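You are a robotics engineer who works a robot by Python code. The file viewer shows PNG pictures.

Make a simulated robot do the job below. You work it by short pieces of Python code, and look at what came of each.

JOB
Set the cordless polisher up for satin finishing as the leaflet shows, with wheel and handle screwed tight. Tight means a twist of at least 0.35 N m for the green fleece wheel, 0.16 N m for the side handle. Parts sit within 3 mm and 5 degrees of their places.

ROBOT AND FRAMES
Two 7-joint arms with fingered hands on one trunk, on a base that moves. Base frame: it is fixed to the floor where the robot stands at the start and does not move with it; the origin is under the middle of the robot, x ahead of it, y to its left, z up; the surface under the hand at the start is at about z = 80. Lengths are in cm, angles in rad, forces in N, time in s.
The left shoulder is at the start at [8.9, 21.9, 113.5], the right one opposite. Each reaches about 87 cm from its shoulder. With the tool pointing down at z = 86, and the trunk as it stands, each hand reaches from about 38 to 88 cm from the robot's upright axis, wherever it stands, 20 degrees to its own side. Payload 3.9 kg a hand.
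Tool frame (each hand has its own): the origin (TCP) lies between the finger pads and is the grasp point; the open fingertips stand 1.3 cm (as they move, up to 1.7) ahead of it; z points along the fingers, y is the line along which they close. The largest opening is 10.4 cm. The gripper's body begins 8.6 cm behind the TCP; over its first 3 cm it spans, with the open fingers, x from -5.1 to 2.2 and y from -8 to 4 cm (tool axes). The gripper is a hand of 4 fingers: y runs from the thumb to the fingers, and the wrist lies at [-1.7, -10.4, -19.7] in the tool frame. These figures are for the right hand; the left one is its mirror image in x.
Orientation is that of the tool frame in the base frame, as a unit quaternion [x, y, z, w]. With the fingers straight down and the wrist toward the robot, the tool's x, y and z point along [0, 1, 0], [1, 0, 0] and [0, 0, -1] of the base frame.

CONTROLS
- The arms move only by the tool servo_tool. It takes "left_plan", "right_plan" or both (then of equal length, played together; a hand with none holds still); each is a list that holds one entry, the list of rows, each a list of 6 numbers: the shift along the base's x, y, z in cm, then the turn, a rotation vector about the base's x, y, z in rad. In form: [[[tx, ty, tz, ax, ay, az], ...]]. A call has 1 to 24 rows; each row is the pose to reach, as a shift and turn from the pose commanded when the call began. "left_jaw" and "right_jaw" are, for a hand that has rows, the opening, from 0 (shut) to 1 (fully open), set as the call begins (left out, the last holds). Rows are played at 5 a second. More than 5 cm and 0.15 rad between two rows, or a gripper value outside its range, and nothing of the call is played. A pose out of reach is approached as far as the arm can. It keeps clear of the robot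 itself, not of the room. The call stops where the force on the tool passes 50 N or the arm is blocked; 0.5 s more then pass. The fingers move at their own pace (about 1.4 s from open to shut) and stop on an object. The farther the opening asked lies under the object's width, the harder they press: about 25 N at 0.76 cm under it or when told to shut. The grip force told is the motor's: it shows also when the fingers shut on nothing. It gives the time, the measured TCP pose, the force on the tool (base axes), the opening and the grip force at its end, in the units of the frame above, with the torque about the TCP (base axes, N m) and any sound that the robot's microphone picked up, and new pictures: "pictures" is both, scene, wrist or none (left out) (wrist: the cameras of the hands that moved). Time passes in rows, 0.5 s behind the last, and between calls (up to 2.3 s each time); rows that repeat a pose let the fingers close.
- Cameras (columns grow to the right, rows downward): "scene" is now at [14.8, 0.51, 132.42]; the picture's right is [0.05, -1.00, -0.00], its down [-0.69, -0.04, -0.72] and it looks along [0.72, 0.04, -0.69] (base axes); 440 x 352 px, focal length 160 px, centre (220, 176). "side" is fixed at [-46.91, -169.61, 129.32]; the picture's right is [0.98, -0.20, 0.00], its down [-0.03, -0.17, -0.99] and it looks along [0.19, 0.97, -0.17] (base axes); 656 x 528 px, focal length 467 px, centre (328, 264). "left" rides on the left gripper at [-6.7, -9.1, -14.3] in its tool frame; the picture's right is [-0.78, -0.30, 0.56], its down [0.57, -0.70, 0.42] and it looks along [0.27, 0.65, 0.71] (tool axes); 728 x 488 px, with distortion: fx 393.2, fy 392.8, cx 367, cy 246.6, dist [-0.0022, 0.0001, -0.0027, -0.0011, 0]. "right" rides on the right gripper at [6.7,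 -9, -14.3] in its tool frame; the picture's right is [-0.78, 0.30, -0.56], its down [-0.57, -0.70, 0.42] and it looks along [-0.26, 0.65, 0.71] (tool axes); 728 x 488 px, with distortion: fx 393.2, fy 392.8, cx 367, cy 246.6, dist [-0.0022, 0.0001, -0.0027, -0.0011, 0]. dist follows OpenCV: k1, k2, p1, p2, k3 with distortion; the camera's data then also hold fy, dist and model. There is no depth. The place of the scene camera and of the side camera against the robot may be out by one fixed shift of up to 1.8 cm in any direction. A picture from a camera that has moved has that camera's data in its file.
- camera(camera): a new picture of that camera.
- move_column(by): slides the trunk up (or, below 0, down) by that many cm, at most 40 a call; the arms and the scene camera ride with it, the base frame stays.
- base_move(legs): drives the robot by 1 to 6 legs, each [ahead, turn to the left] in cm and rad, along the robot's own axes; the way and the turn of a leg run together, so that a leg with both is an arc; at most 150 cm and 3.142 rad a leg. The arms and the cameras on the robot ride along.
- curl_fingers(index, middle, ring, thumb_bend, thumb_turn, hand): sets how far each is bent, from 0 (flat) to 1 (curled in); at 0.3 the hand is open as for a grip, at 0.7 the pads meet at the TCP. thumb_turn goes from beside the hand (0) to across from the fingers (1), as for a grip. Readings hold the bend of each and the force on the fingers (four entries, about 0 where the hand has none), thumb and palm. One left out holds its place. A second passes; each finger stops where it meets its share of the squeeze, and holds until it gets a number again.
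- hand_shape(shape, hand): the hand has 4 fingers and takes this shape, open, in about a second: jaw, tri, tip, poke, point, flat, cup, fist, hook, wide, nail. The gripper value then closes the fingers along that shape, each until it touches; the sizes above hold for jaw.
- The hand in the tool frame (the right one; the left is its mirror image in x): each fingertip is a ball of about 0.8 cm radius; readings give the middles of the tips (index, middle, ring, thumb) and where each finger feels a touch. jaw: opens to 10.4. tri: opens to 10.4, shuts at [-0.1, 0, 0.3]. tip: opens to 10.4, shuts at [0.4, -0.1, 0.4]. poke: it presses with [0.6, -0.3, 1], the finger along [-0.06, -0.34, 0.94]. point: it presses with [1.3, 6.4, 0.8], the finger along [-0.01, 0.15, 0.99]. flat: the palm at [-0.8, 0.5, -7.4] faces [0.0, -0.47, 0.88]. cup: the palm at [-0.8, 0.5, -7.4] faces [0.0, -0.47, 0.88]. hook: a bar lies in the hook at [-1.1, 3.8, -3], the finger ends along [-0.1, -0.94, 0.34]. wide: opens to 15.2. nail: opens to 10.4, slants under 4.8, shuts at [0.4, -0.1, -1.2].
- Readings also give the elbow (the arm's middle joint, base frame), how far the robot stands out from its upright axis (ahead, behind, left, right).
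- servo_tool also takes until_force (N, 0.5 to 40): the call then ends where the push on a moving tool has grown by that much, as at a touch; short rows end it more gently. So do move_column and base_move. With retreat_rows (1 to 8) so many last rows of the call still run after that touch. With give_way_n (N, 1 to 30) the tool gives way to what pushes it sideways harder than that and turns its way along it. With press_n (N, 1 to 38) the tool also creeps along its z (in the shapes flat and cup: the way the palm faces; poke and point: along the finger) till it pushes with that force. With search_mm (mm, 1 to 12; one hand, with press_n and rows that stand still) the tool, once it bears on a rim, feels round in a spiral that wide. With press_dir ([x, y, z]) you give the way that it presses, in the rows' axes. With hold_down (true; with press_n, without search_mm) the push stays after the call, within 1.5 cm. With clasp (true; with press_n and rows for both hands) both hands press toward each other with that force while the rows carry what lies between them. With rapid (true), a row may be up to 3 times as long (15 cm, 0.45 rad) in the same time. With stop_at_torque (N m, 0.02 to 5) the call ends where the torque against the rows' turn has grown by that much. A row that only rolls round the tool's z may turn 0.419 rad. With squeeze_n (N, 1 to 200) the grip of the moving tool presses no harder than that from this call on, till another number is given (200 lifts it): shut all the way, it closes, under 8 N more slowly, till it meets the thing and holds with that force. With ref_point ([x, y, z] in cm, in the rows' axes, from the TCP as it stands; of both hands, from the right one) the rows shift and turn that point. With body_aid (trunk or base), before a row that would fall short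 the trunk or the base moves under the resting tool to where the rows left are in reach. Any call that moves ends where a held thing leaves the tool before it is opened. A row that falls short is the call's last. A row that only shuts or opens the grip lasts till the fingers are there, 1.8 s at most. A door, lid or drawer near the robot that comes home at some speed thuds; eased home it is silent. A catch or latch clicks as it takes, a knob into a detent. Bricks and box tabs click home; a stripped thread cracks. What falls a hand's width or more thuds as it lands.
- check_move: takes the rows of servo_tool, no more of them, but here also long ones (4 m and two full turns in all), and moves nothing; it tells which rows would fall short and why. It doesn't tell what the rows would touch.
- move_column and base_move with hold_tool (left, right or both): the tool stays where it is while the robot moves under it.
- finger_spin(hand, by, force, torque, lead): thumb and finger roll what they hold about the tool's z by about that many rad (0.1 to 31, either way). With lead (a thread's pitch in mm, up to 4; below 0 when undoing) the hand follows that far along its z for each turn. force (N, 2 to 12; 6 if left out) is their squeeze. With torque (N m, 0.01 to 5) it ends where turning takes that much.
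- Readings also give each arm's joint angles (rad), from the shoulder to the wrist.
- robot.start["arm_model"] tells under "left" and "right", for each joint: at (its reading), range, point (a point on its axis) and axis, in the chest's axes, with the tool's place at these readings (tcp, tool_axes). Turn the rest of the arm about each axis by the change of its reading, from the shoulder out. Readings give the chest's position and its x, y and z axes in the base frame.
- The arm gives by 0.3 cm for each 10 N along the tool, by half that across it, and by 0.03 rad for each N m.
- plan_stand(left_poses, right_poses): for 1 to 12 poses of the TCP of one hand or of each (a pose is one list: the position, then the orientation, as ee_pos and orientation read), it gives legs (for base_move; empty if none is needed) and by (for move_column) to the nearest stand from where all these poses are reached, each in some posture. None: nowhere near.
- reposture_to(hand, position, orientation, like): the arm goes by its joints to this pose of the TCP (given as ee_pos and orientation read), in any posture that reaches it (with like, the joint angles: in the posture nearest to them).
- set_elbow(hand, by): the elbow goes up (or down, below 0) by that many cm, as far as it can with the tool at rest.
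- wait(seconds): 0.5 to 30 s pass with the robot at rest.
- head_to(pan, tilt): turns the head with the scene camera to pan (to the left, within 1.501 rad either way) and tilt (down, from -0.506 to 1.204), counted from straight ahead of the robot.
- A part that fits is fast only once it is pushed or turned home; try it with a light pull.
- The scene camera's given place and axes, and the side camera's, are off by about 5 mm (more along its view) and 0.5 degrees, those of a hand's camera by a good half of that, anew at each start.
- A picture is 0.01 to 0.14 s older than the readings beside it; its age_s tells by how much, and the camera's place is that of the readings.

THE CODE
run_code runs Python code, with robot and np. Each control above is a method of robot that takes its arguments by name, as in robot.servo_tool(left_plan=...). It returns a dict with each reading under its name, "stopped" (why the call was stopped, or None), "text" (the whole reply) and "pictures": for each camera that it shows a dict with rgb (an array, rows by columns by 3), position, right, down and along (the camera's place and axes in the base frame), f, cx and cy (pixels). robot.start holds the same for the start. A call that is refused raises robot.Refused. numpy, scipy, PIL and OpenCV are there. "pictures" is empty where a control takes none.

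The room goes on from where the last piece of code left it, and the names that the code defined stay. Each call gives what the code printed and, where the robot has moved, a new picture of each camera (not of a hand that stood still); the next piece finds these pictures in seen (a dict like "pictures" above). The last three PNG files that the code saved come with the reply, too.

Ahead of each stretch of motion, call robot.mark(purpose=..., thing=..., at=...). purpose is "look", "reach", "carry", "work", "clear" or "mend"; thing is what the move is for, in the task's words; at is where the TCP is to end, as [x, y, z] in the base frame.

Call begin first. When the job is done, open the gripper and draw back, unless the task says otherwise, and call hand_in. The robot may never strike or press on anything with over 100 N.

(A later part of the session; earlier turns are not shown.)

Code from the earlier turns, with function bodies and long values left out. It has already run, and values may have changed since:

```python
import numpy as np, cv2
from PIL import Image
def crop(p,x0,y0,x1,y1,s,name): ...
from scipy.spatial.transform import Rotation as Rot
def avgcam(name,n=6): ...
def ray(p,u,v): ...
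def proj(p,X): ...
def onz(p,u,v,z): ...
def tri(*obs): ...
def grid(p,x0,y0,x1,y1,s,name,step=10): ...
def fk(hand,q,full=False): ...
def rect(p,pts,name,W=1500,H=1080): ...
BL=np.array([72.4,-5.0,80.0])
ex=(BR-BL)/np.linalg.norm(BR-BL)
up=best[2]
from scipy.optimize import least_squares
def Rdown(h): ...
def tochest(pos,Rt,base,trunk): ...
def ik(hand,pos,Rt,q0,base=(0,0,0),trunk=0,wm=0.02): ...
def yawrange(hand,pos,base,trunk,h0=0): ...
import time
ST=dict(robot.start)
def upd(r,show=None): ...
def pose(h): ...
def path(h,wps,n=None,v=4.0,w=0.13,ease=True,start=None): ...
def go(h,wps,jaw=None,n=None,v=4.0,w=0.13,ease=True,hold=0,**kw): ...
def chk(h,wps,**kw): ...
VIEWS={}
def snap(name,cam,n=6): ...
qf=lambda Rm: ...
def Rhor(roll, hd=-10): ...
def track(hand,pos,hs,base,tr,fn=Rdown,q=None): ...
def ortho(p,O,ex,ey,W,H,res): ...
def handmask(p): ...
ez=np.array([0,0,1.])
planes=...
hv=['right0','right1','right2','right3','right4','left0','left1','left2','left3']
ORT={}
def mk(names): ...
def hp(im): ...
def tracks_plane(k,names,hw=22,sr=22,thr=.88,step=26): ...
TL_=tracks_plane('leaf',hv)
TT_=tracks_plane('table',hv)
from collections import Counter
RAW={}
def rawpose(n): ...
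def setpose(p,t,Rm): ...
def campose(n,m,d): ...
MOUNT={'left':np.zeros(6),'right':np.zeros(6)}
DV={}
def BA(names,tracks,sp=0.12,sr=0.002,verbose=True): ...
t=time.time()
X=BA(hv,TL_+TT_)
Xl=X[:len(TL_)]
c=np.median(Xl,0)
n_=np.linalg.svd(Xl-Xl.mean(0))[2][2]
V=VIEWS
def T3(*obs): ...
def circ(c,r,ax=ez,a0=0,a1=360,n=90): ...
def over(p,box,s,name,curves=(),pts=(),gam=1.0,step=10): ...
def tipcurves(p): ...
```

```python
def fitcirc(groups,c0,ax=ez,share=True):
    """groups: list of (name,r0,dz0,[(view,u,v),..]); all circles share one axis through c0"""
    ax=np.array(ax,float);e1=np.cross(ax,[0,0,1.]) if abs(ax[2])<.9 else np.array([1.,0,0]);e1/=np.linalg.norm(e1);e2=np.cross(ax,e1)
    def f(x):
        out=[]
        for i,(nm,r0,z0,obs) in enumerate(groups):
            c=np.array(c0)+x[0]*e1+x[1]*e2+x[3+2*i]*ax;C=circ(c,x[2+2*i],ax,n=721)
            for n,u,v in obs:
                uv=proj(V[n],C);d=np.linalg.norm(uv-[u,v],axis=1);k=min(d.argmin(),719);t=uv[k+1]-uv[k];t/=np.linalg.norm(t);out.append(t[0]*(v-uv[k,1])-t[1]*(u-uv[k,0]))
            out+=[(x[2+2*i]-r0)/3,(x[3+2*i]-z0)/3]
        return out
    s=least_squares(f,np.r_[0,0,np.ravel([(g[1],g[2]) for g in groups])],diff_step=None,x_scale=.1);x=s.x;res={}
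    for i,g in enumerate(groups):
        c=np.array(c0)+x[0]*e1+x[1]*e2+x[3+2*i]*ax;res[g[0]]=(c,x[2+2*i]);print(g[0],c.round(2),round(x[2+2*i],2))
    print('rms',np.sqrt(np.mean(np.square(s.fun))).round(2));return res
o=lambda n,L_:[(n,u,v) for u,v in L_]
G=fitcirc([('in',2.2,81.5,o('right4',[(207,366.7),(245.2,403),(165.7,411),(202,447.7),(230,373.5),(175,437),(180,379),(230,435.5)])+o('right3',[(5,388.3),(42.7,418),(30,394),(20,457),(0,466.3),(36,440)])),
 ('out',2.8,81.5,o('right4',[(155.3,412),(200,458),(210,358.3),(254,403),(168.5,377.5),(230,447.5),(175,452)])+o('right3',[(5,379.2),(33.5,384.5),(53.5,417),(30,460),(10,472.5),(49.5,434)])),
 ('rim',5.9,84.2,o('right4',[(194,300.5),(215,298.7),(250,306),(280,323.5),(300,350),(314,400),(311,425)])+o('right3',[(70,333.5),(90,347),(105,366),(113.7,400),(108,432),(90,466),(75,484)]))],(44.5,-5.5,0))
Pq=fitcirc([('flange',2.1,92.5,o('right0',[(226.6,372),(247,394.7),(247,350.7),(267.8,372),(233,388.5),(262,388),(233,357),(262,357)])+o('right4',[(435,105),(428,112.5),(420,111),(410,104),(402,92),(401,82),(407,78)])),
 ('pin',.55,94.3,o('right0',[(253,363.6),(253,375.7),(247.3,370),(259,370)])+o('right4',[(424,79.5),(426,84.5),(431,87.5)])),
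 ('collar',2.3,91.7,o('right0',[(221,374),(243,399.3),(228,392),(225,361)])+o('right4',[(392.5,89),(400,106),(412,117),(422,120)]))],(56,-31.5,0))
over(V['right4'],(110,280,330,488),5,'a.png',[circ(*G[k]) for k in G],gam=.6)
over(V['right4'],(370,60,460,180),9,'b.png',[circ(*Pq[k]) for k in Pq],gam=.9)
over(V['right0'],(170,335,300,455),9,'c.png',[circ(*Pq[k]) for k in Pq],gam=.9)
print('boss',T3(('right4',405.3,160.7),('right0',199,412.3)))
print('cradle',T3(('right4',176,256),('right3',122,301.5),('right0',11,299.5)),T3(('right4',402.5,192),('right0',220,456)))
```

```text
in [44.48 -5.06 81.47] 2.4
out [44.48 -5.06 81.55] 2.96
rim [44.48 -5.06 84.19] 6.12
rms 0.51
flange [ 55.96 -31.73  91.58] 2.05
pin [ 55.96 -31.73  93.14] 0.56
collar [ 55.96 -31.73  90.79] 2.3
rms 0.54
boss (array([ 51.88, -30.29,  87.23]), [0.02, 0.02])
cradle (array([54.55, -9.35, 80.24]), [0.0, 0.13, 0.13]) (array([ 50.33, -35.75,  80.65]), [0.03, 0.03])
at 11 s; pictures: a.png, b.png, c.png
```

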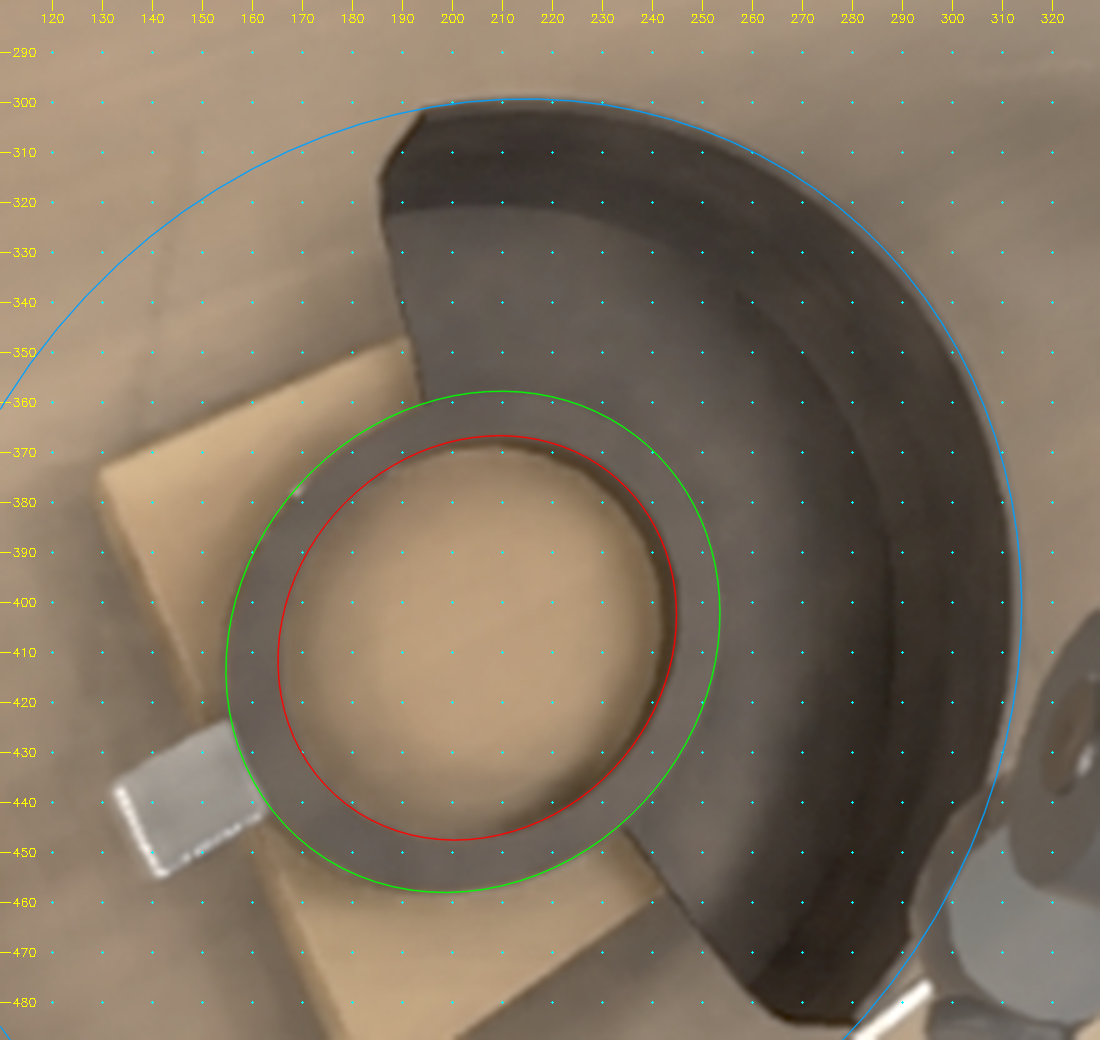

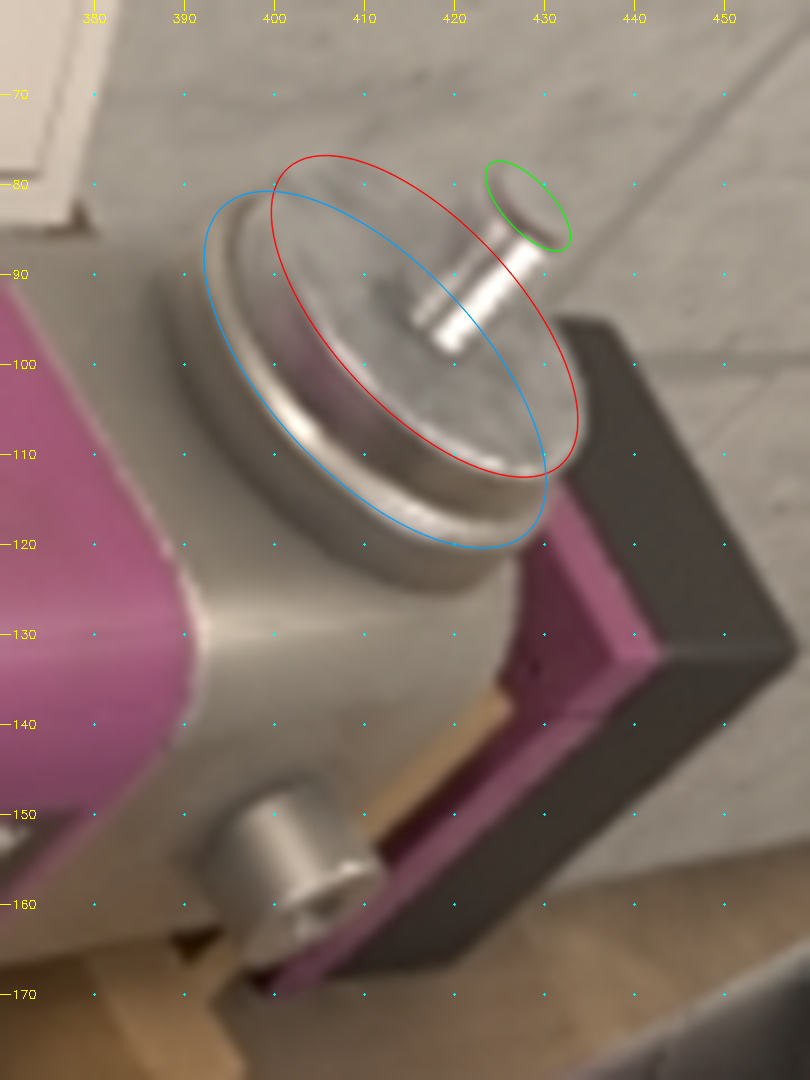

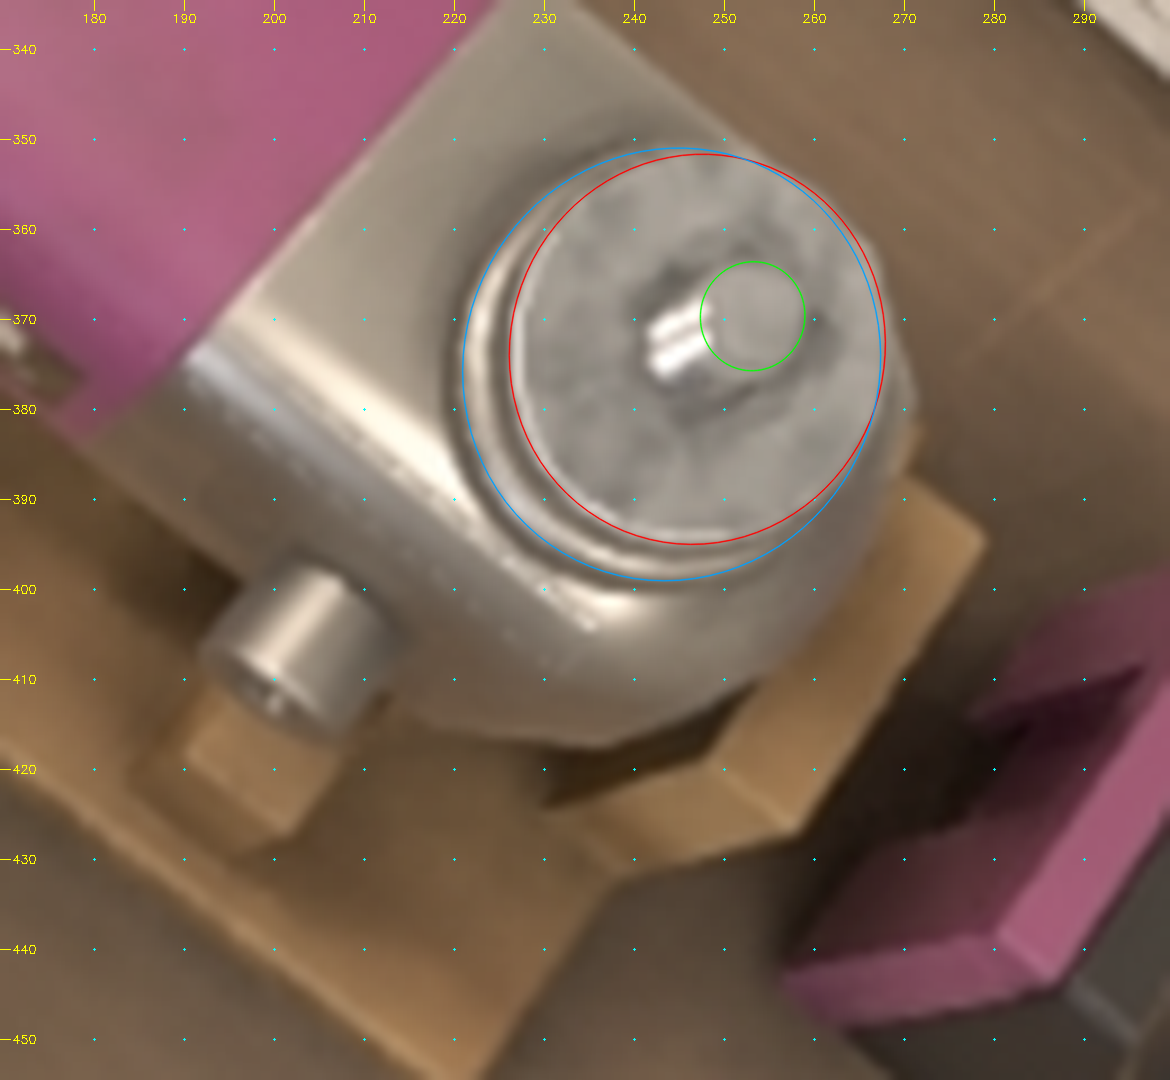

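```python
gc=np.array([44.48,-5.06,81.5])
tb=[onz(V['right4'],u,v,81.45) for u,v in[(132,436),(141.5,455),(163,441.5),(155.5,423.5)]]
hd=lambda v:np.degrees(np.arctan2(v[1],v[0]))
print(np.round(tb,2),'tab dir',hd((tb[0]+tb[1])/2-gc),np.linalg.norm(((tb[0]+tb[1])/2-gc)[:2]))
e1=onz(V['right4'],186.5,322.5,81.35);e2=onz(V['right4'],258,476,81.35);print(hd(e1-gc),hd(e2-gc),(hd(e1-gc)+hd(e2-gc))/2,np.linalg.norm(e1-gc),np.linalg.norm(e2-gc))
print('cradle dir',hd(onz(V['right0'],220,456,80.2)-onz(V['right0'],11,299.5,80.2)))
def Rt_(h,pitch):  # fingers down, y at heading h and raised by pitch deg
    Rm=Rdown(h);return Rm@Rot.from_euler('x',-np.radians(pitch)).as_matrix()
print(Rt_(-94,8).round(3))
for h in(-94,-90):
  chk('right',[((44.6,-6.2,87),Rt_(h,8)),((44.6,-6.2,82),Rt_(h,8))])
```

```text
[[45.68 -1.03 81.45]
 [44.5  -0.9  81.45]
 [44.37 -2.08 81.45]
 [45.47 -2.27 81.45]] tab dir 81.50498233285184 4.139785684260762
-19.58303653238575 -178.84970162477586 -99.21636907858081 5.568408229805258 5.533147791265711
cradle dir -98.77065979761916
[[ 0.998 -0.069 -0.01 ]
 [-0.07  -0.988 -0.139]
 [ 0.     0.139 -0.99 ]]
8 rows: every row is in reach
right fingertips at the last pose, as now bent (base frame): [[45.5, -12.2, 82.6], [43.2, -12.2, 82.5], [40.8, -12.0, 82.9], [45.1, -0.4, 81.2]]
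7 rows: every row is in reach
right fingertips at the last pose, as now bent (base frame): [[45.9, -12.2, 82.6], [43.6, -12.3, 82.5], [41.2, -12.2, 82.9], [44.7, -0.4, 81.2]]
at 11 s; pictures: scene, side
```

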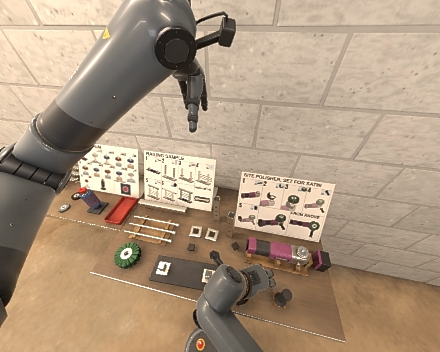

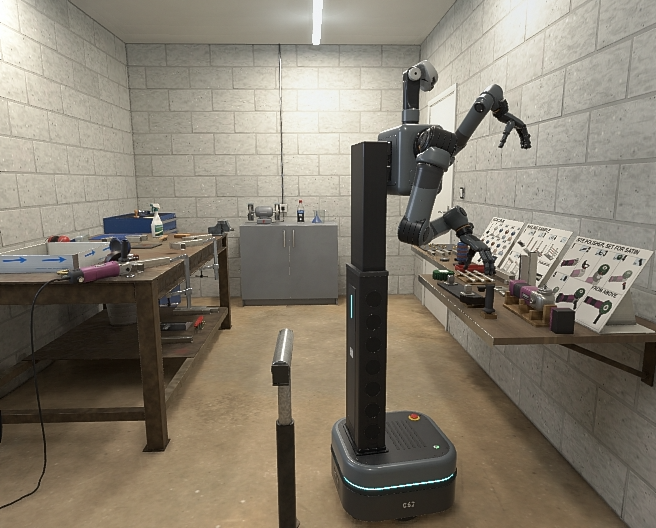

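```python
upd(robot.hand_shape(shape='wide',hand='right'),'right')
Rg=Rt_(-93.5,8)
r=go('right',[((44.8,-6.1,86),Rg)],jaw=0.8)
def snapc(name,cam,n=6):
    p=snap(name,cam,n);RAW.pop(name,None);setpose(p,*campose(name,MOUNT[cam],np.zeros(6)));return p
p=snapc('right5','right')
def tipsw(h):
    a,b=pose(h);return (a+np.array(ST[h+'_fingertips'])@b.T).round(2)
print(tipsw('right'))
over(p,(0,0,728,488),2,'a.png',[circ(*G[k]) for k in G]+[circ(*Pq[k]) for k in Pq]+tipcurves(p),gam=.7,step=50);
```

```text
right pos [43.64 -8.84 94.96] y [ 0.418 -0.908 -0.002] z [-0.     0.002 -1.   ] F [0.1, 0.2, 0.0] T [0.0, -0.02, -0.01] open 14.98 grip 0.0 ff [0.0, 0.0, 0.0, 0.0, 0.0, 0.1]
   tips [[1.52, 8.24, -1.46], [-1.06, 8.19, -1.14], [-3.74, 7.91, -1.32], [0.01, -8.28, -1.42]] q [-0.346, 0.098, -0.965, 1.913, -0.819, -1.855, 1.868] elbow [11.51, -22.09, 112.01]
   stopped: None | t 12.2 base [12.45, 0.26, -0.004] chest [13.21, -0.06, 139.94]
right pos [44.56 -6.43 87.65] y [ 0.014 -0.993  0.118] z [-0.005 -0.118 -0.993] F [-0.3, 0.0, 0.2] T [0.01, 0.04, 0.02] open 12.3 grip 0.0 ff [0.0, 0.1, 0.0, 0.0, 0.0, 0.0]
   tips [[1.32, 6.69, -0.29], [-1.15, 6.84, -0.14], [-3.62, 6.92, -0.41], [-0.02, -6.86, -0.47]] q [-0.161, -0.12, -0.897, 1.401, -0.703, -1.979, 2.365] elbow [17.71, -16.54, 111.7]
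   stopped: None | t 13.7 base [12.45, 0.26, -0.004] chest [13.18, -0.05, 139.98]
    ["right hand out of reach, approached as far as the arm can: row 5 (row 5: the arm would meet the robot's body; short by 0.7 cm and 0.035 rad)", "right joints allow a turn about the tool's z of: [0.0, -3.491]"]
[[ 45.98 -13.02  88.72]
 [ 43.51 -13.22  88.6 ]
 [ 41.04 -13.3   88.9 ]
 [ 44.44   0.44  87.31]]
at 14 s; pictures: scene, right, side, a.png
```

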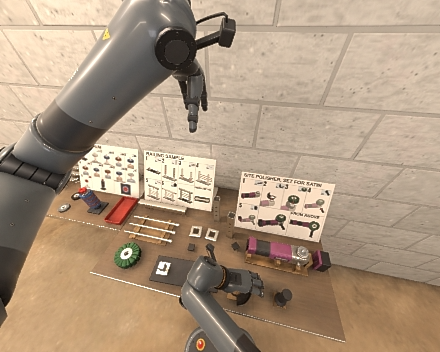

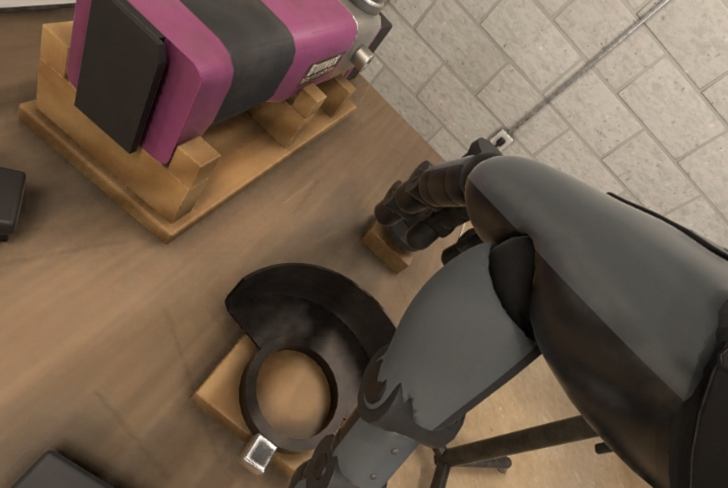

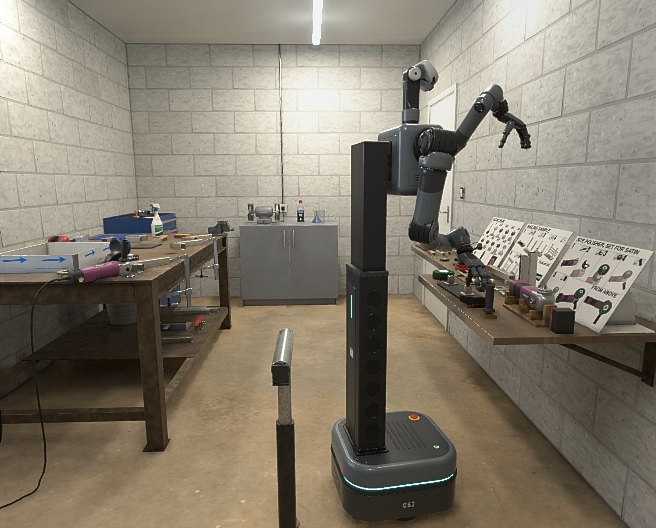

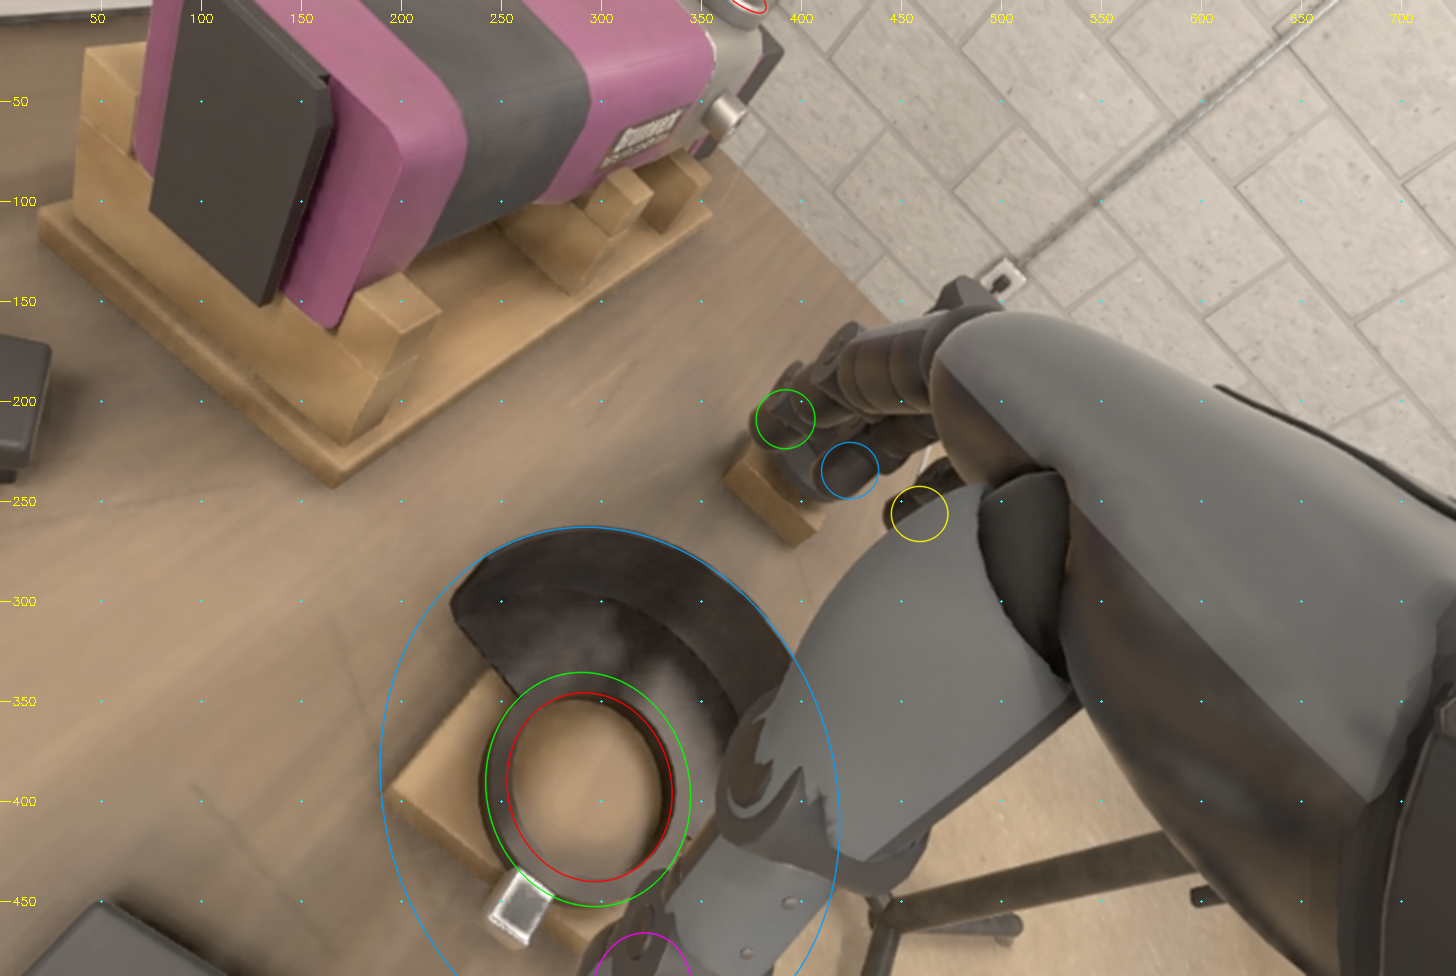

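```python
print(robot.check_move(right_plan=[[[0,0,0,0,0,0]]])['text'])
for h,pt in[(-93.5,8),(-91,8),(-89,7)]:
    Rm=Rt_(h,pt);tcp=np.array([45.25,-0.18,81.1])-Rm@np.array([0.03,-5.85,0.05]);print(h,pt,tcp)
    chk('right',[(tcp+[0,0,2],Rm),(tcp,Rm)],n=6)
over(V['right5'],(200,380,330,488),9,'a.png',[circ(*G[k]) for k in G],gam=.9);
```

```text
every row is in reach
right fingertips at the last pose, as now bent (base frame): [[46.1, -13.2, 88.6], [43.7, -13.4, 88.4], [41.2, -13.5, 88.8], [44.6, 0.3, 87.1]]
-93.5 8 [44.86682242 -5.95348583 81.96367604]
6 rows: every row is in reach
right fingertips at the last pose, as now bent (base frame): [[45.9, -12.8, 83.1], [43.5, -12.8, 82.9], [41.0, -12.7, 83.2], [45.4, 0.7, 81.3]]
-91 8 [45.11902303 -5.96470472 81.96367604]
6 rows: every row is in reach
right fingertips at the last pose, as now bent (base frame): [[46.4, -12.7, 83.1], [44.0, -12.8, 82.9], [41.5, -12.9, 83.2], [45.4, 0.8, 81.3]]
-89 7 [45.32123379 -5.97994168 81.86256297]
6 rows: every row is in reach
right fingertips at the last pose, as now bent (base frame): [[46.9, -12.7, 82.9], [44.5, -12.9, 82.7], [42.0, -13.0, 83.0], [45.3, 0.7, 81.3]]
at 14 s; pictures: scene, side, a.png
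```

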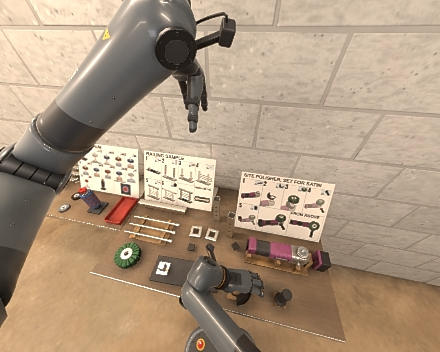

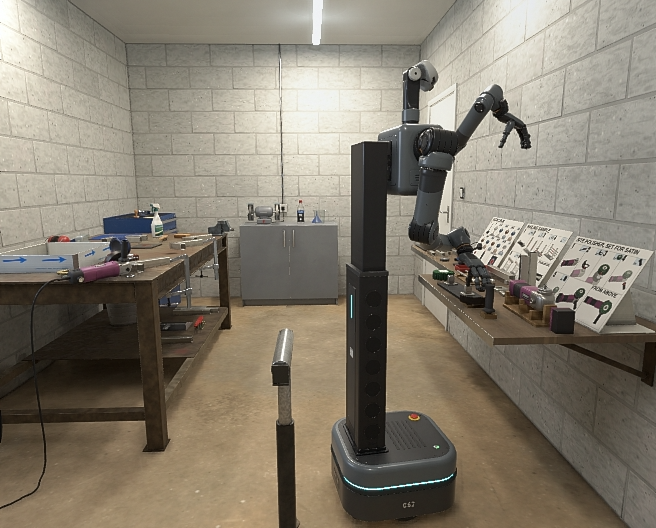

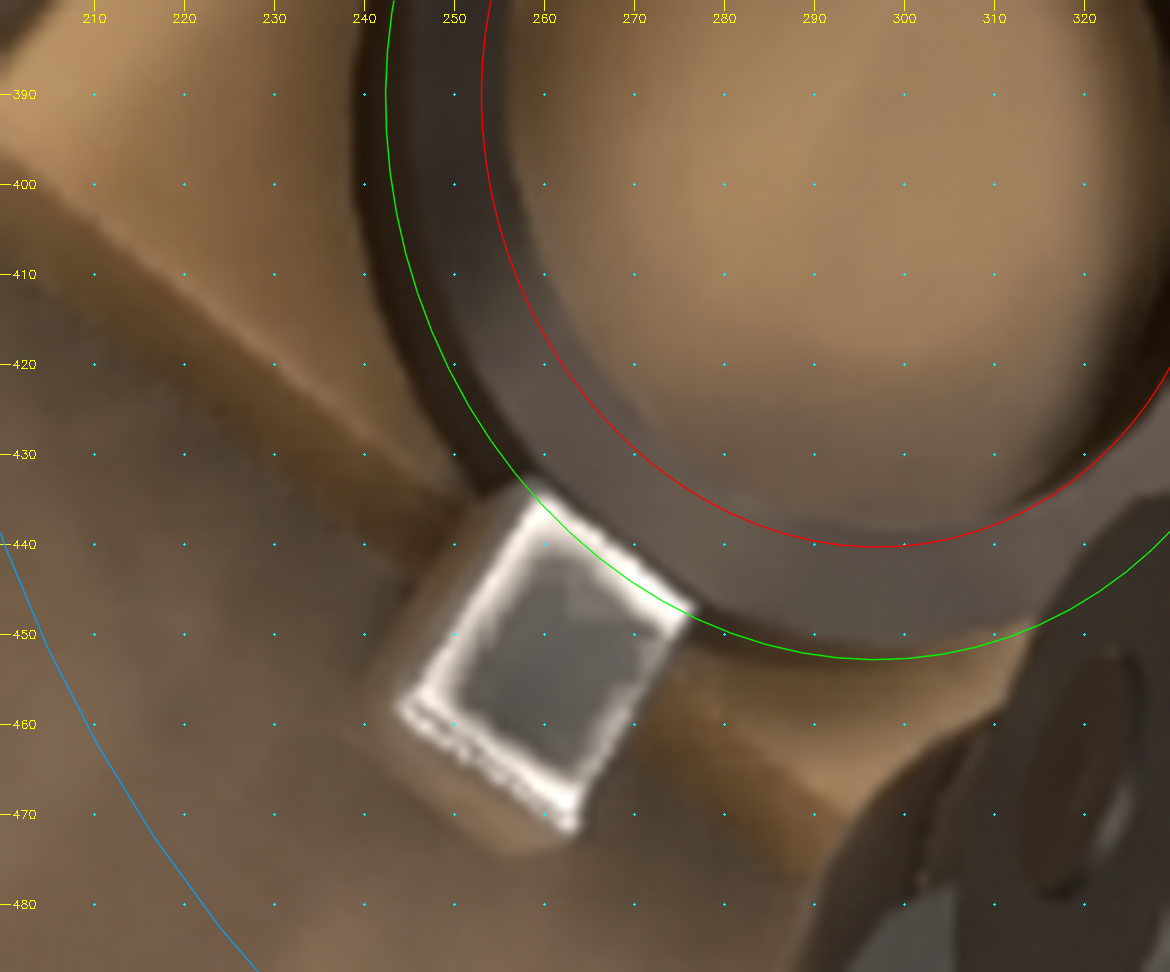

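```python
import re,ast
def cmdpose(h):
    t=robot.check_move(**{h+'_plan':[[[0,0,0,0,0,0]]]})['text']
    tp=np.array(ast.literal_eval(re.search(r'\(base frame\): (\[\[.*?\]\])',t).group(1)))
    a,b=pose(h);return (tp-np.array(ST[h+'_fingertips'])@b.T).mean(0),b
def go(h,wps,jaw=None,n=None,v=4.0,w=0.13,ease=True,hold=0,**kw):
    rows=path(h,wps,n,v,w,ease,start=cmdpose(h));rows+= [rows[-1]]*hold
    a={h+'_plan':[rows]}
    if jaw is not None:a[h+'_jaw']=jaw
    return upd(robot.servo_tool(**a,**kw),h)
def stay(h,n=1,jaw=None,**kw):
    a={h+'_plan':[[[0.]*6]*n]}
    if jaw is not None:a[h+'_jaw']=jaw
    return upd(robot.servo_tool(**a,**kw),h)
print(cmdpose('right')[0],pose('right')[0])
print('tab',T3(('right4',132,436),('right5',243.5,458)),T3(('right4',141.5,455),('right5',263.5,471.5)),proj(V['right5'],[[44.5,-.9,81.45],[44.5,-.9,80.65]]))
Rg=Rt_(-92.5,8);tg=np.array([45.22,-0.18,81.05])-Rg@np.array([0.03,-5.85,0.05])
r=go('right',[(tg+[0,0,2],Rg),(tg,Rg)],n=6,until_force=8)
print(tipsw('right'),cmdpose('right')[0],tg)
p=snapc('right6','right')
over(p,(150,150,550,488),3.4,'a.png',[circ(*G[k]) for k in G]+tipcurves(p),gam=.7,step=20);
```

```text
[44.71701316 -6.60327741 87.49372979] [44.56 -6.43 87.65]
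tab (array([45.69, -1.  , 81.84]), [0.02, 0.02]) (array([44.54, -0.91, 81.71]), [0.04, 0.04]) [[261.6726582  473.81502526]
 [254.34047188 476.13056133]]
right pos [45.08 -6.08 81.73] y [-0.038 -0.989  0.142] z [-0.003 -0.142 -0.99 ] F [0.1, 0.1, 0.6] T [0.01, -0.02, 0.03] open 12.17 grip 0.1 ff [0.1, 0.0, 0.0, 0.0, 0.0, 0.0]
   tips [[1.4, 6.7, -0.21], [-1.09, 6.97, -0.17], [-3.62, 6.92, -0.41], [-0.02, -6.86, -0.47]] q [0.035, -0.075, -1.025, 1.162, -0.38, -1.943, 2.641] elbow [22.96, -17.55, 111.41]
   stopped: None | t 16.4 base [12.45, 0.26, -0.004] chest [13.14, -0.04, 140.12]
    ["right joints allow a turn about the tool's z of: [0.0, -6.283]"]
[[ 46.23 -12.73  82.89]
 [ 43.73 -12.91  82.88]
 [ 41.2  -12.73  83.11]
 [ 45.32   0.77  81.22]] [44.86116855 -5.93078736 81.90418596] [44.937642   -5.95929387 81.91367604]
at 16 s; pictures: scene, right, side, a.png
```

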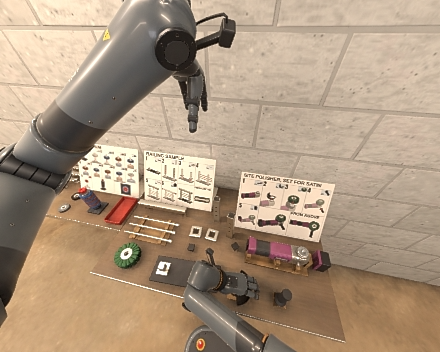

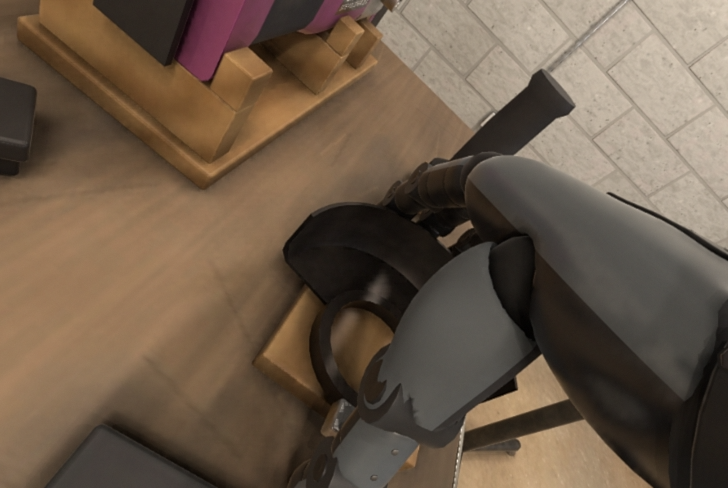

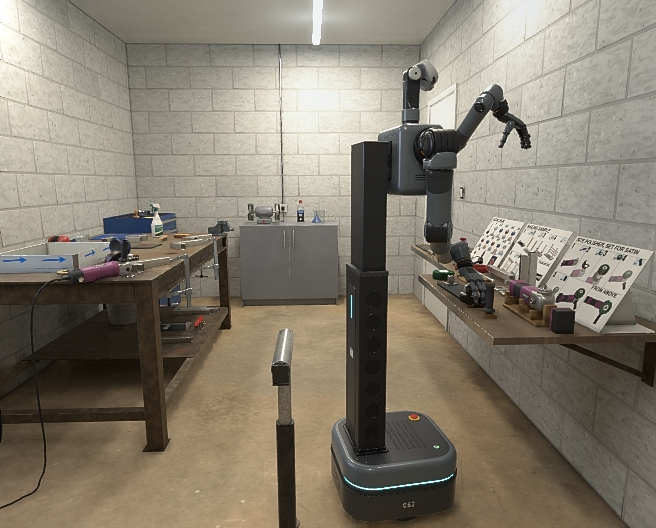

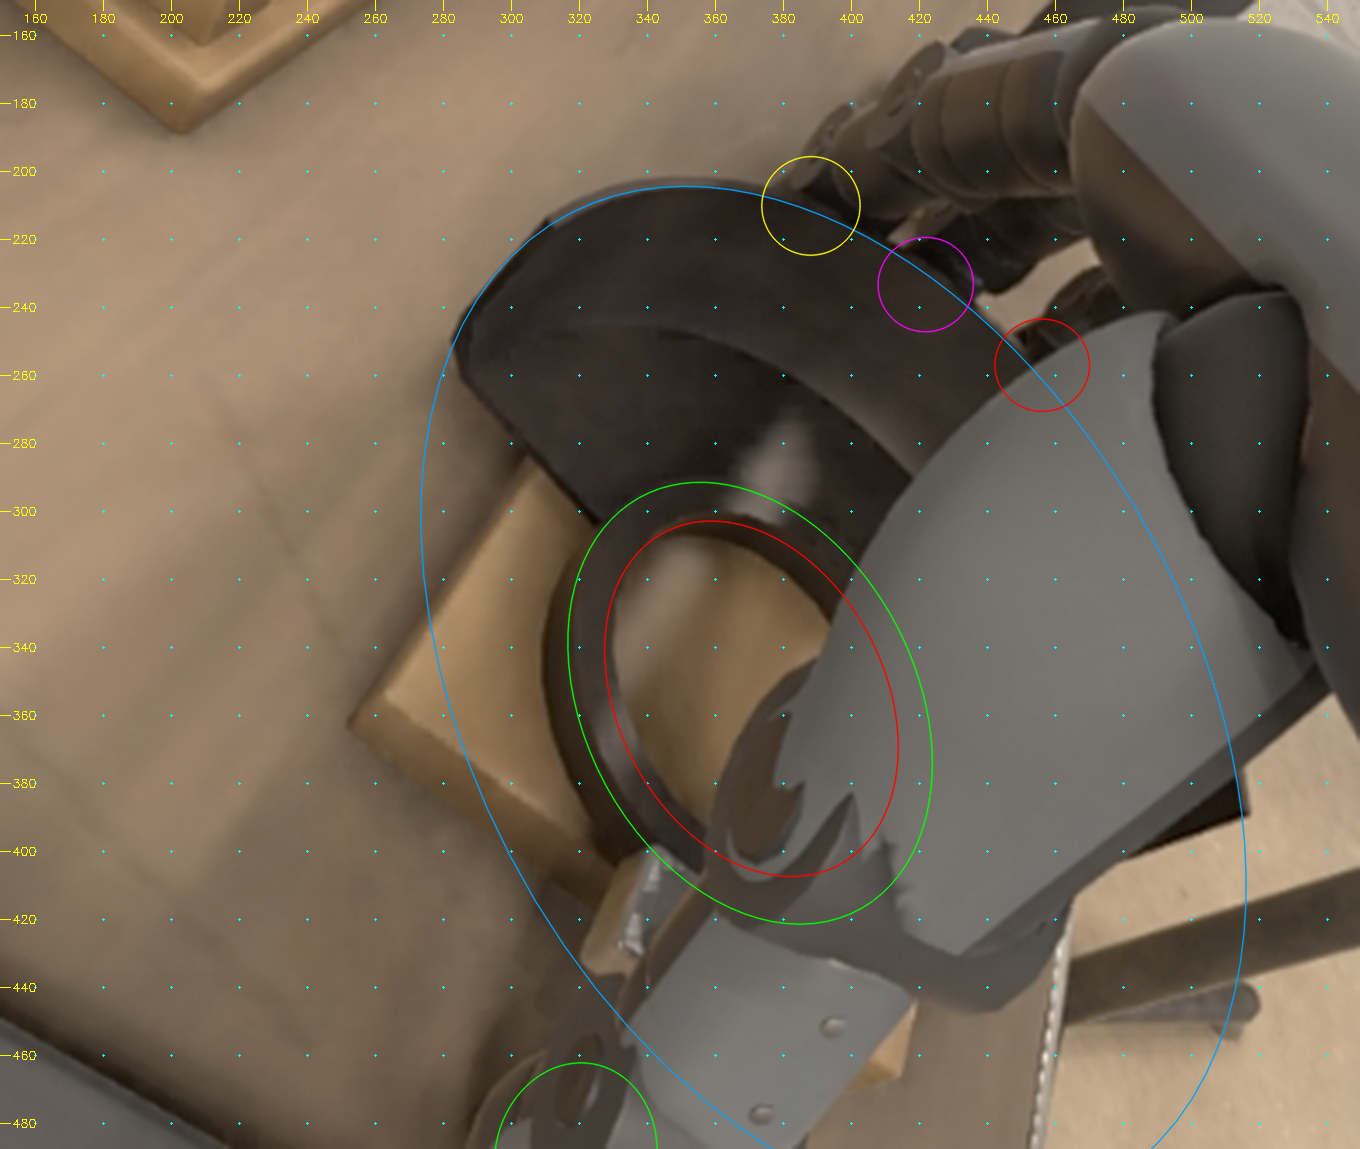

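```python
r=stay('right',3,jaw=0.55,squeeze_n=18)
print(r['text'])
print(tipsw('right'))
p=snapc('right7','right')
over(p,(150,150,550,488),3.4,'a.png',[circ(*G[k]) for k in G]+tipcurves(p),gam=.7,step=20);
```

```text
right pos [45.19 -5.36 81.95] y [-0.034 -0.991  0.13 ] z [ 0.002 -0.13  -0.992] F [-0.1, 7.8, 0.4] T [-0.09, 0.0, -0.05] open 8.63 grip 18.3 ff [2.1, 0.0, 0.6, 0.0, 9.3, 0.1]
   tips [[1.01, 4.04, 0.68], [-1.12, 4.53, 0.52], [-3.41, 4.96, 0.05], [0.02, -4.06, 0.57]] q [0.037, -0.084, -1.026, 1.161, -0.38, -1.941, 2.641] elbow [22.66, -17.33, 111.35]
   stopped: stopped in row 3 (right hand): the held thing left the tool; the commanded pose is now the measured one | t 18.1 base [12.45, 0.26, -0.004] chest [13.21, 0.09, 140.1]
    ["right joints allow a turn about the tool's z of: [0.0, -6.283]", 'stopped in row 3 (right hand): the held thing left the tool; the commanded pose is now the measured one']
clock: 18.1
left_ee_pos: [66.37, 8.43, 142.27]
left_orientation: [0.707, 0.707, -0.001, 0.0]
left_force: [-0.8, 0.1, -0.3]
left_mean force: [-0.28, -0.01, -0.22]
left_wrist_torque: [-0.01, 0.02, 0.03]
left_opening: 10.36
left_grasp_force: 0.1
left_shape: jaw
left_bend: [0.3, 0.3, 0.3, 0.3, 0.98]
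left_finger forces: [0.0, 0.1, 0.0, 0.1, 0.0, 0.0]
left_fingertips: [[-1.21, 5.93, 0.3], [1.12, 5.99, 0.38], [3.48, 6.07, -0.05], [-0.07, -5.93, 0.24]]
left_joint angles: [1.239, 0.796, -0.545, 2.098, 1.045, -2.012, 1.171]
left_elbow: [47.71, 35.59, 139.23]
right_ee_pos: [45.19, -5.36, 81.95]
right_orientation: [0.998, -0.017, 0.002, 0.065]
right_force: [-0.1, 7.8, 0.4]
right_mean force: [0.22, 0.12, 1.53]
right_wrist_torque: [-0.09, 0.0, -0.05]
right_opening: 8.63
right_grasp_force: 18.3
right_shape: wide
right_bend: [0.43, 0.41, 0.39, 0.37, 0.99]
right_finger forces: [2.1, 0.0, 0.6, 0.0, 9.3, 0.1]
right_fingertips: [[1.01, 4.04, 0.68], [-1.12, 4.53, 0.52], [-3.41, 4.96, 0.05], [0.02, -4.06, 0.57]]
right_touch: [[1.01, 3.89, 1.24], -, [-3.35, 4.25, -0.06], [-0.04, -3.59, 0.68]]
right_joint angles: [0.037, -0.084, -1.026, 1.161, -0.38, -1.941, 2.641]
right_elbow: [22.66, -17.33, 111.35]
right joints allow a turn about the tool's z of: [0.0, -6.283]
trunk travel left (down, up): [-85.3, 8.7]
robot x, y, heading: [12.45, 0.26, -0.004]
stands out: [61.0, 23.5, 43.2, 28.4]
chest position: [13.21, 0.09, 140.1]
chest axes: [[1.0, 0.0006, -0.0003], [-0.0006, 1.0, -0.001], [0.0003, 0.001, 1.0]]
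head pan, tilt: [0.052, 0.763]
stopped in row 3 (right hand): the held thing left the tool; the commanded pose is now the measured one
[[ 46.06  -9.49  81.81]
 [ 43.92  -9.88  82.01]
 [ 41.61 -10.17  82.52]
 [ 45.35  -1.41  80.86]]
at 18 s; pictures: scene, right, side, a.png
```

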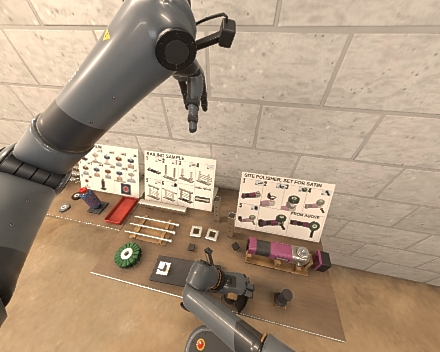

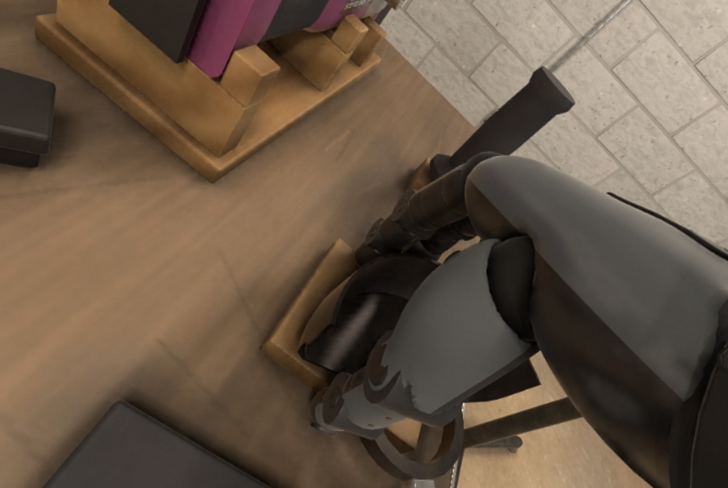

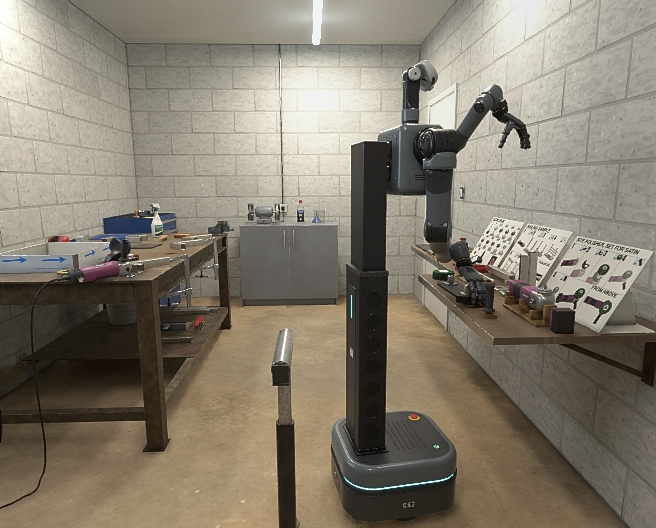

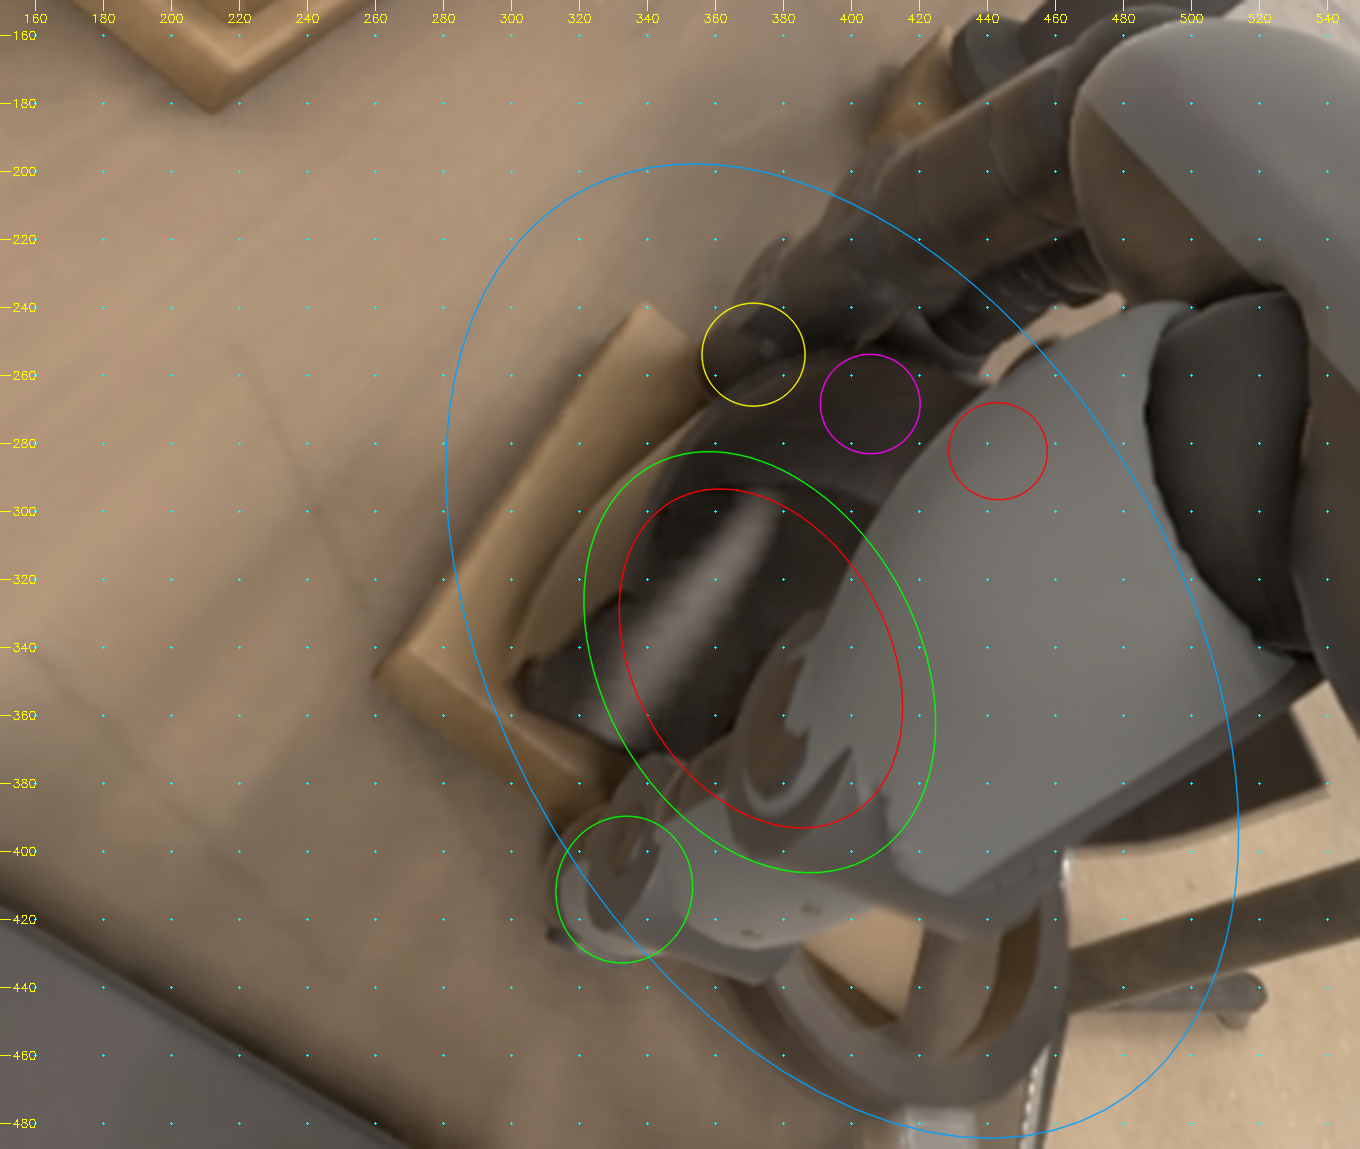

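```python
p=V['right7']
over(p,(270,200,570,488),4.5,'a.png',gam=.55,step=10);
s1=snap('scene7','scene',8);s2=snap('side7','side',8)
over(s1,(195,255,275,325),14,'b.png',gam=.7,step=10);
over(s2,(440,260,520,325),14,'c.png',gam=.7,step=10);
```

```text
at 18 s; pictures: a.png, b.png, c.png
```

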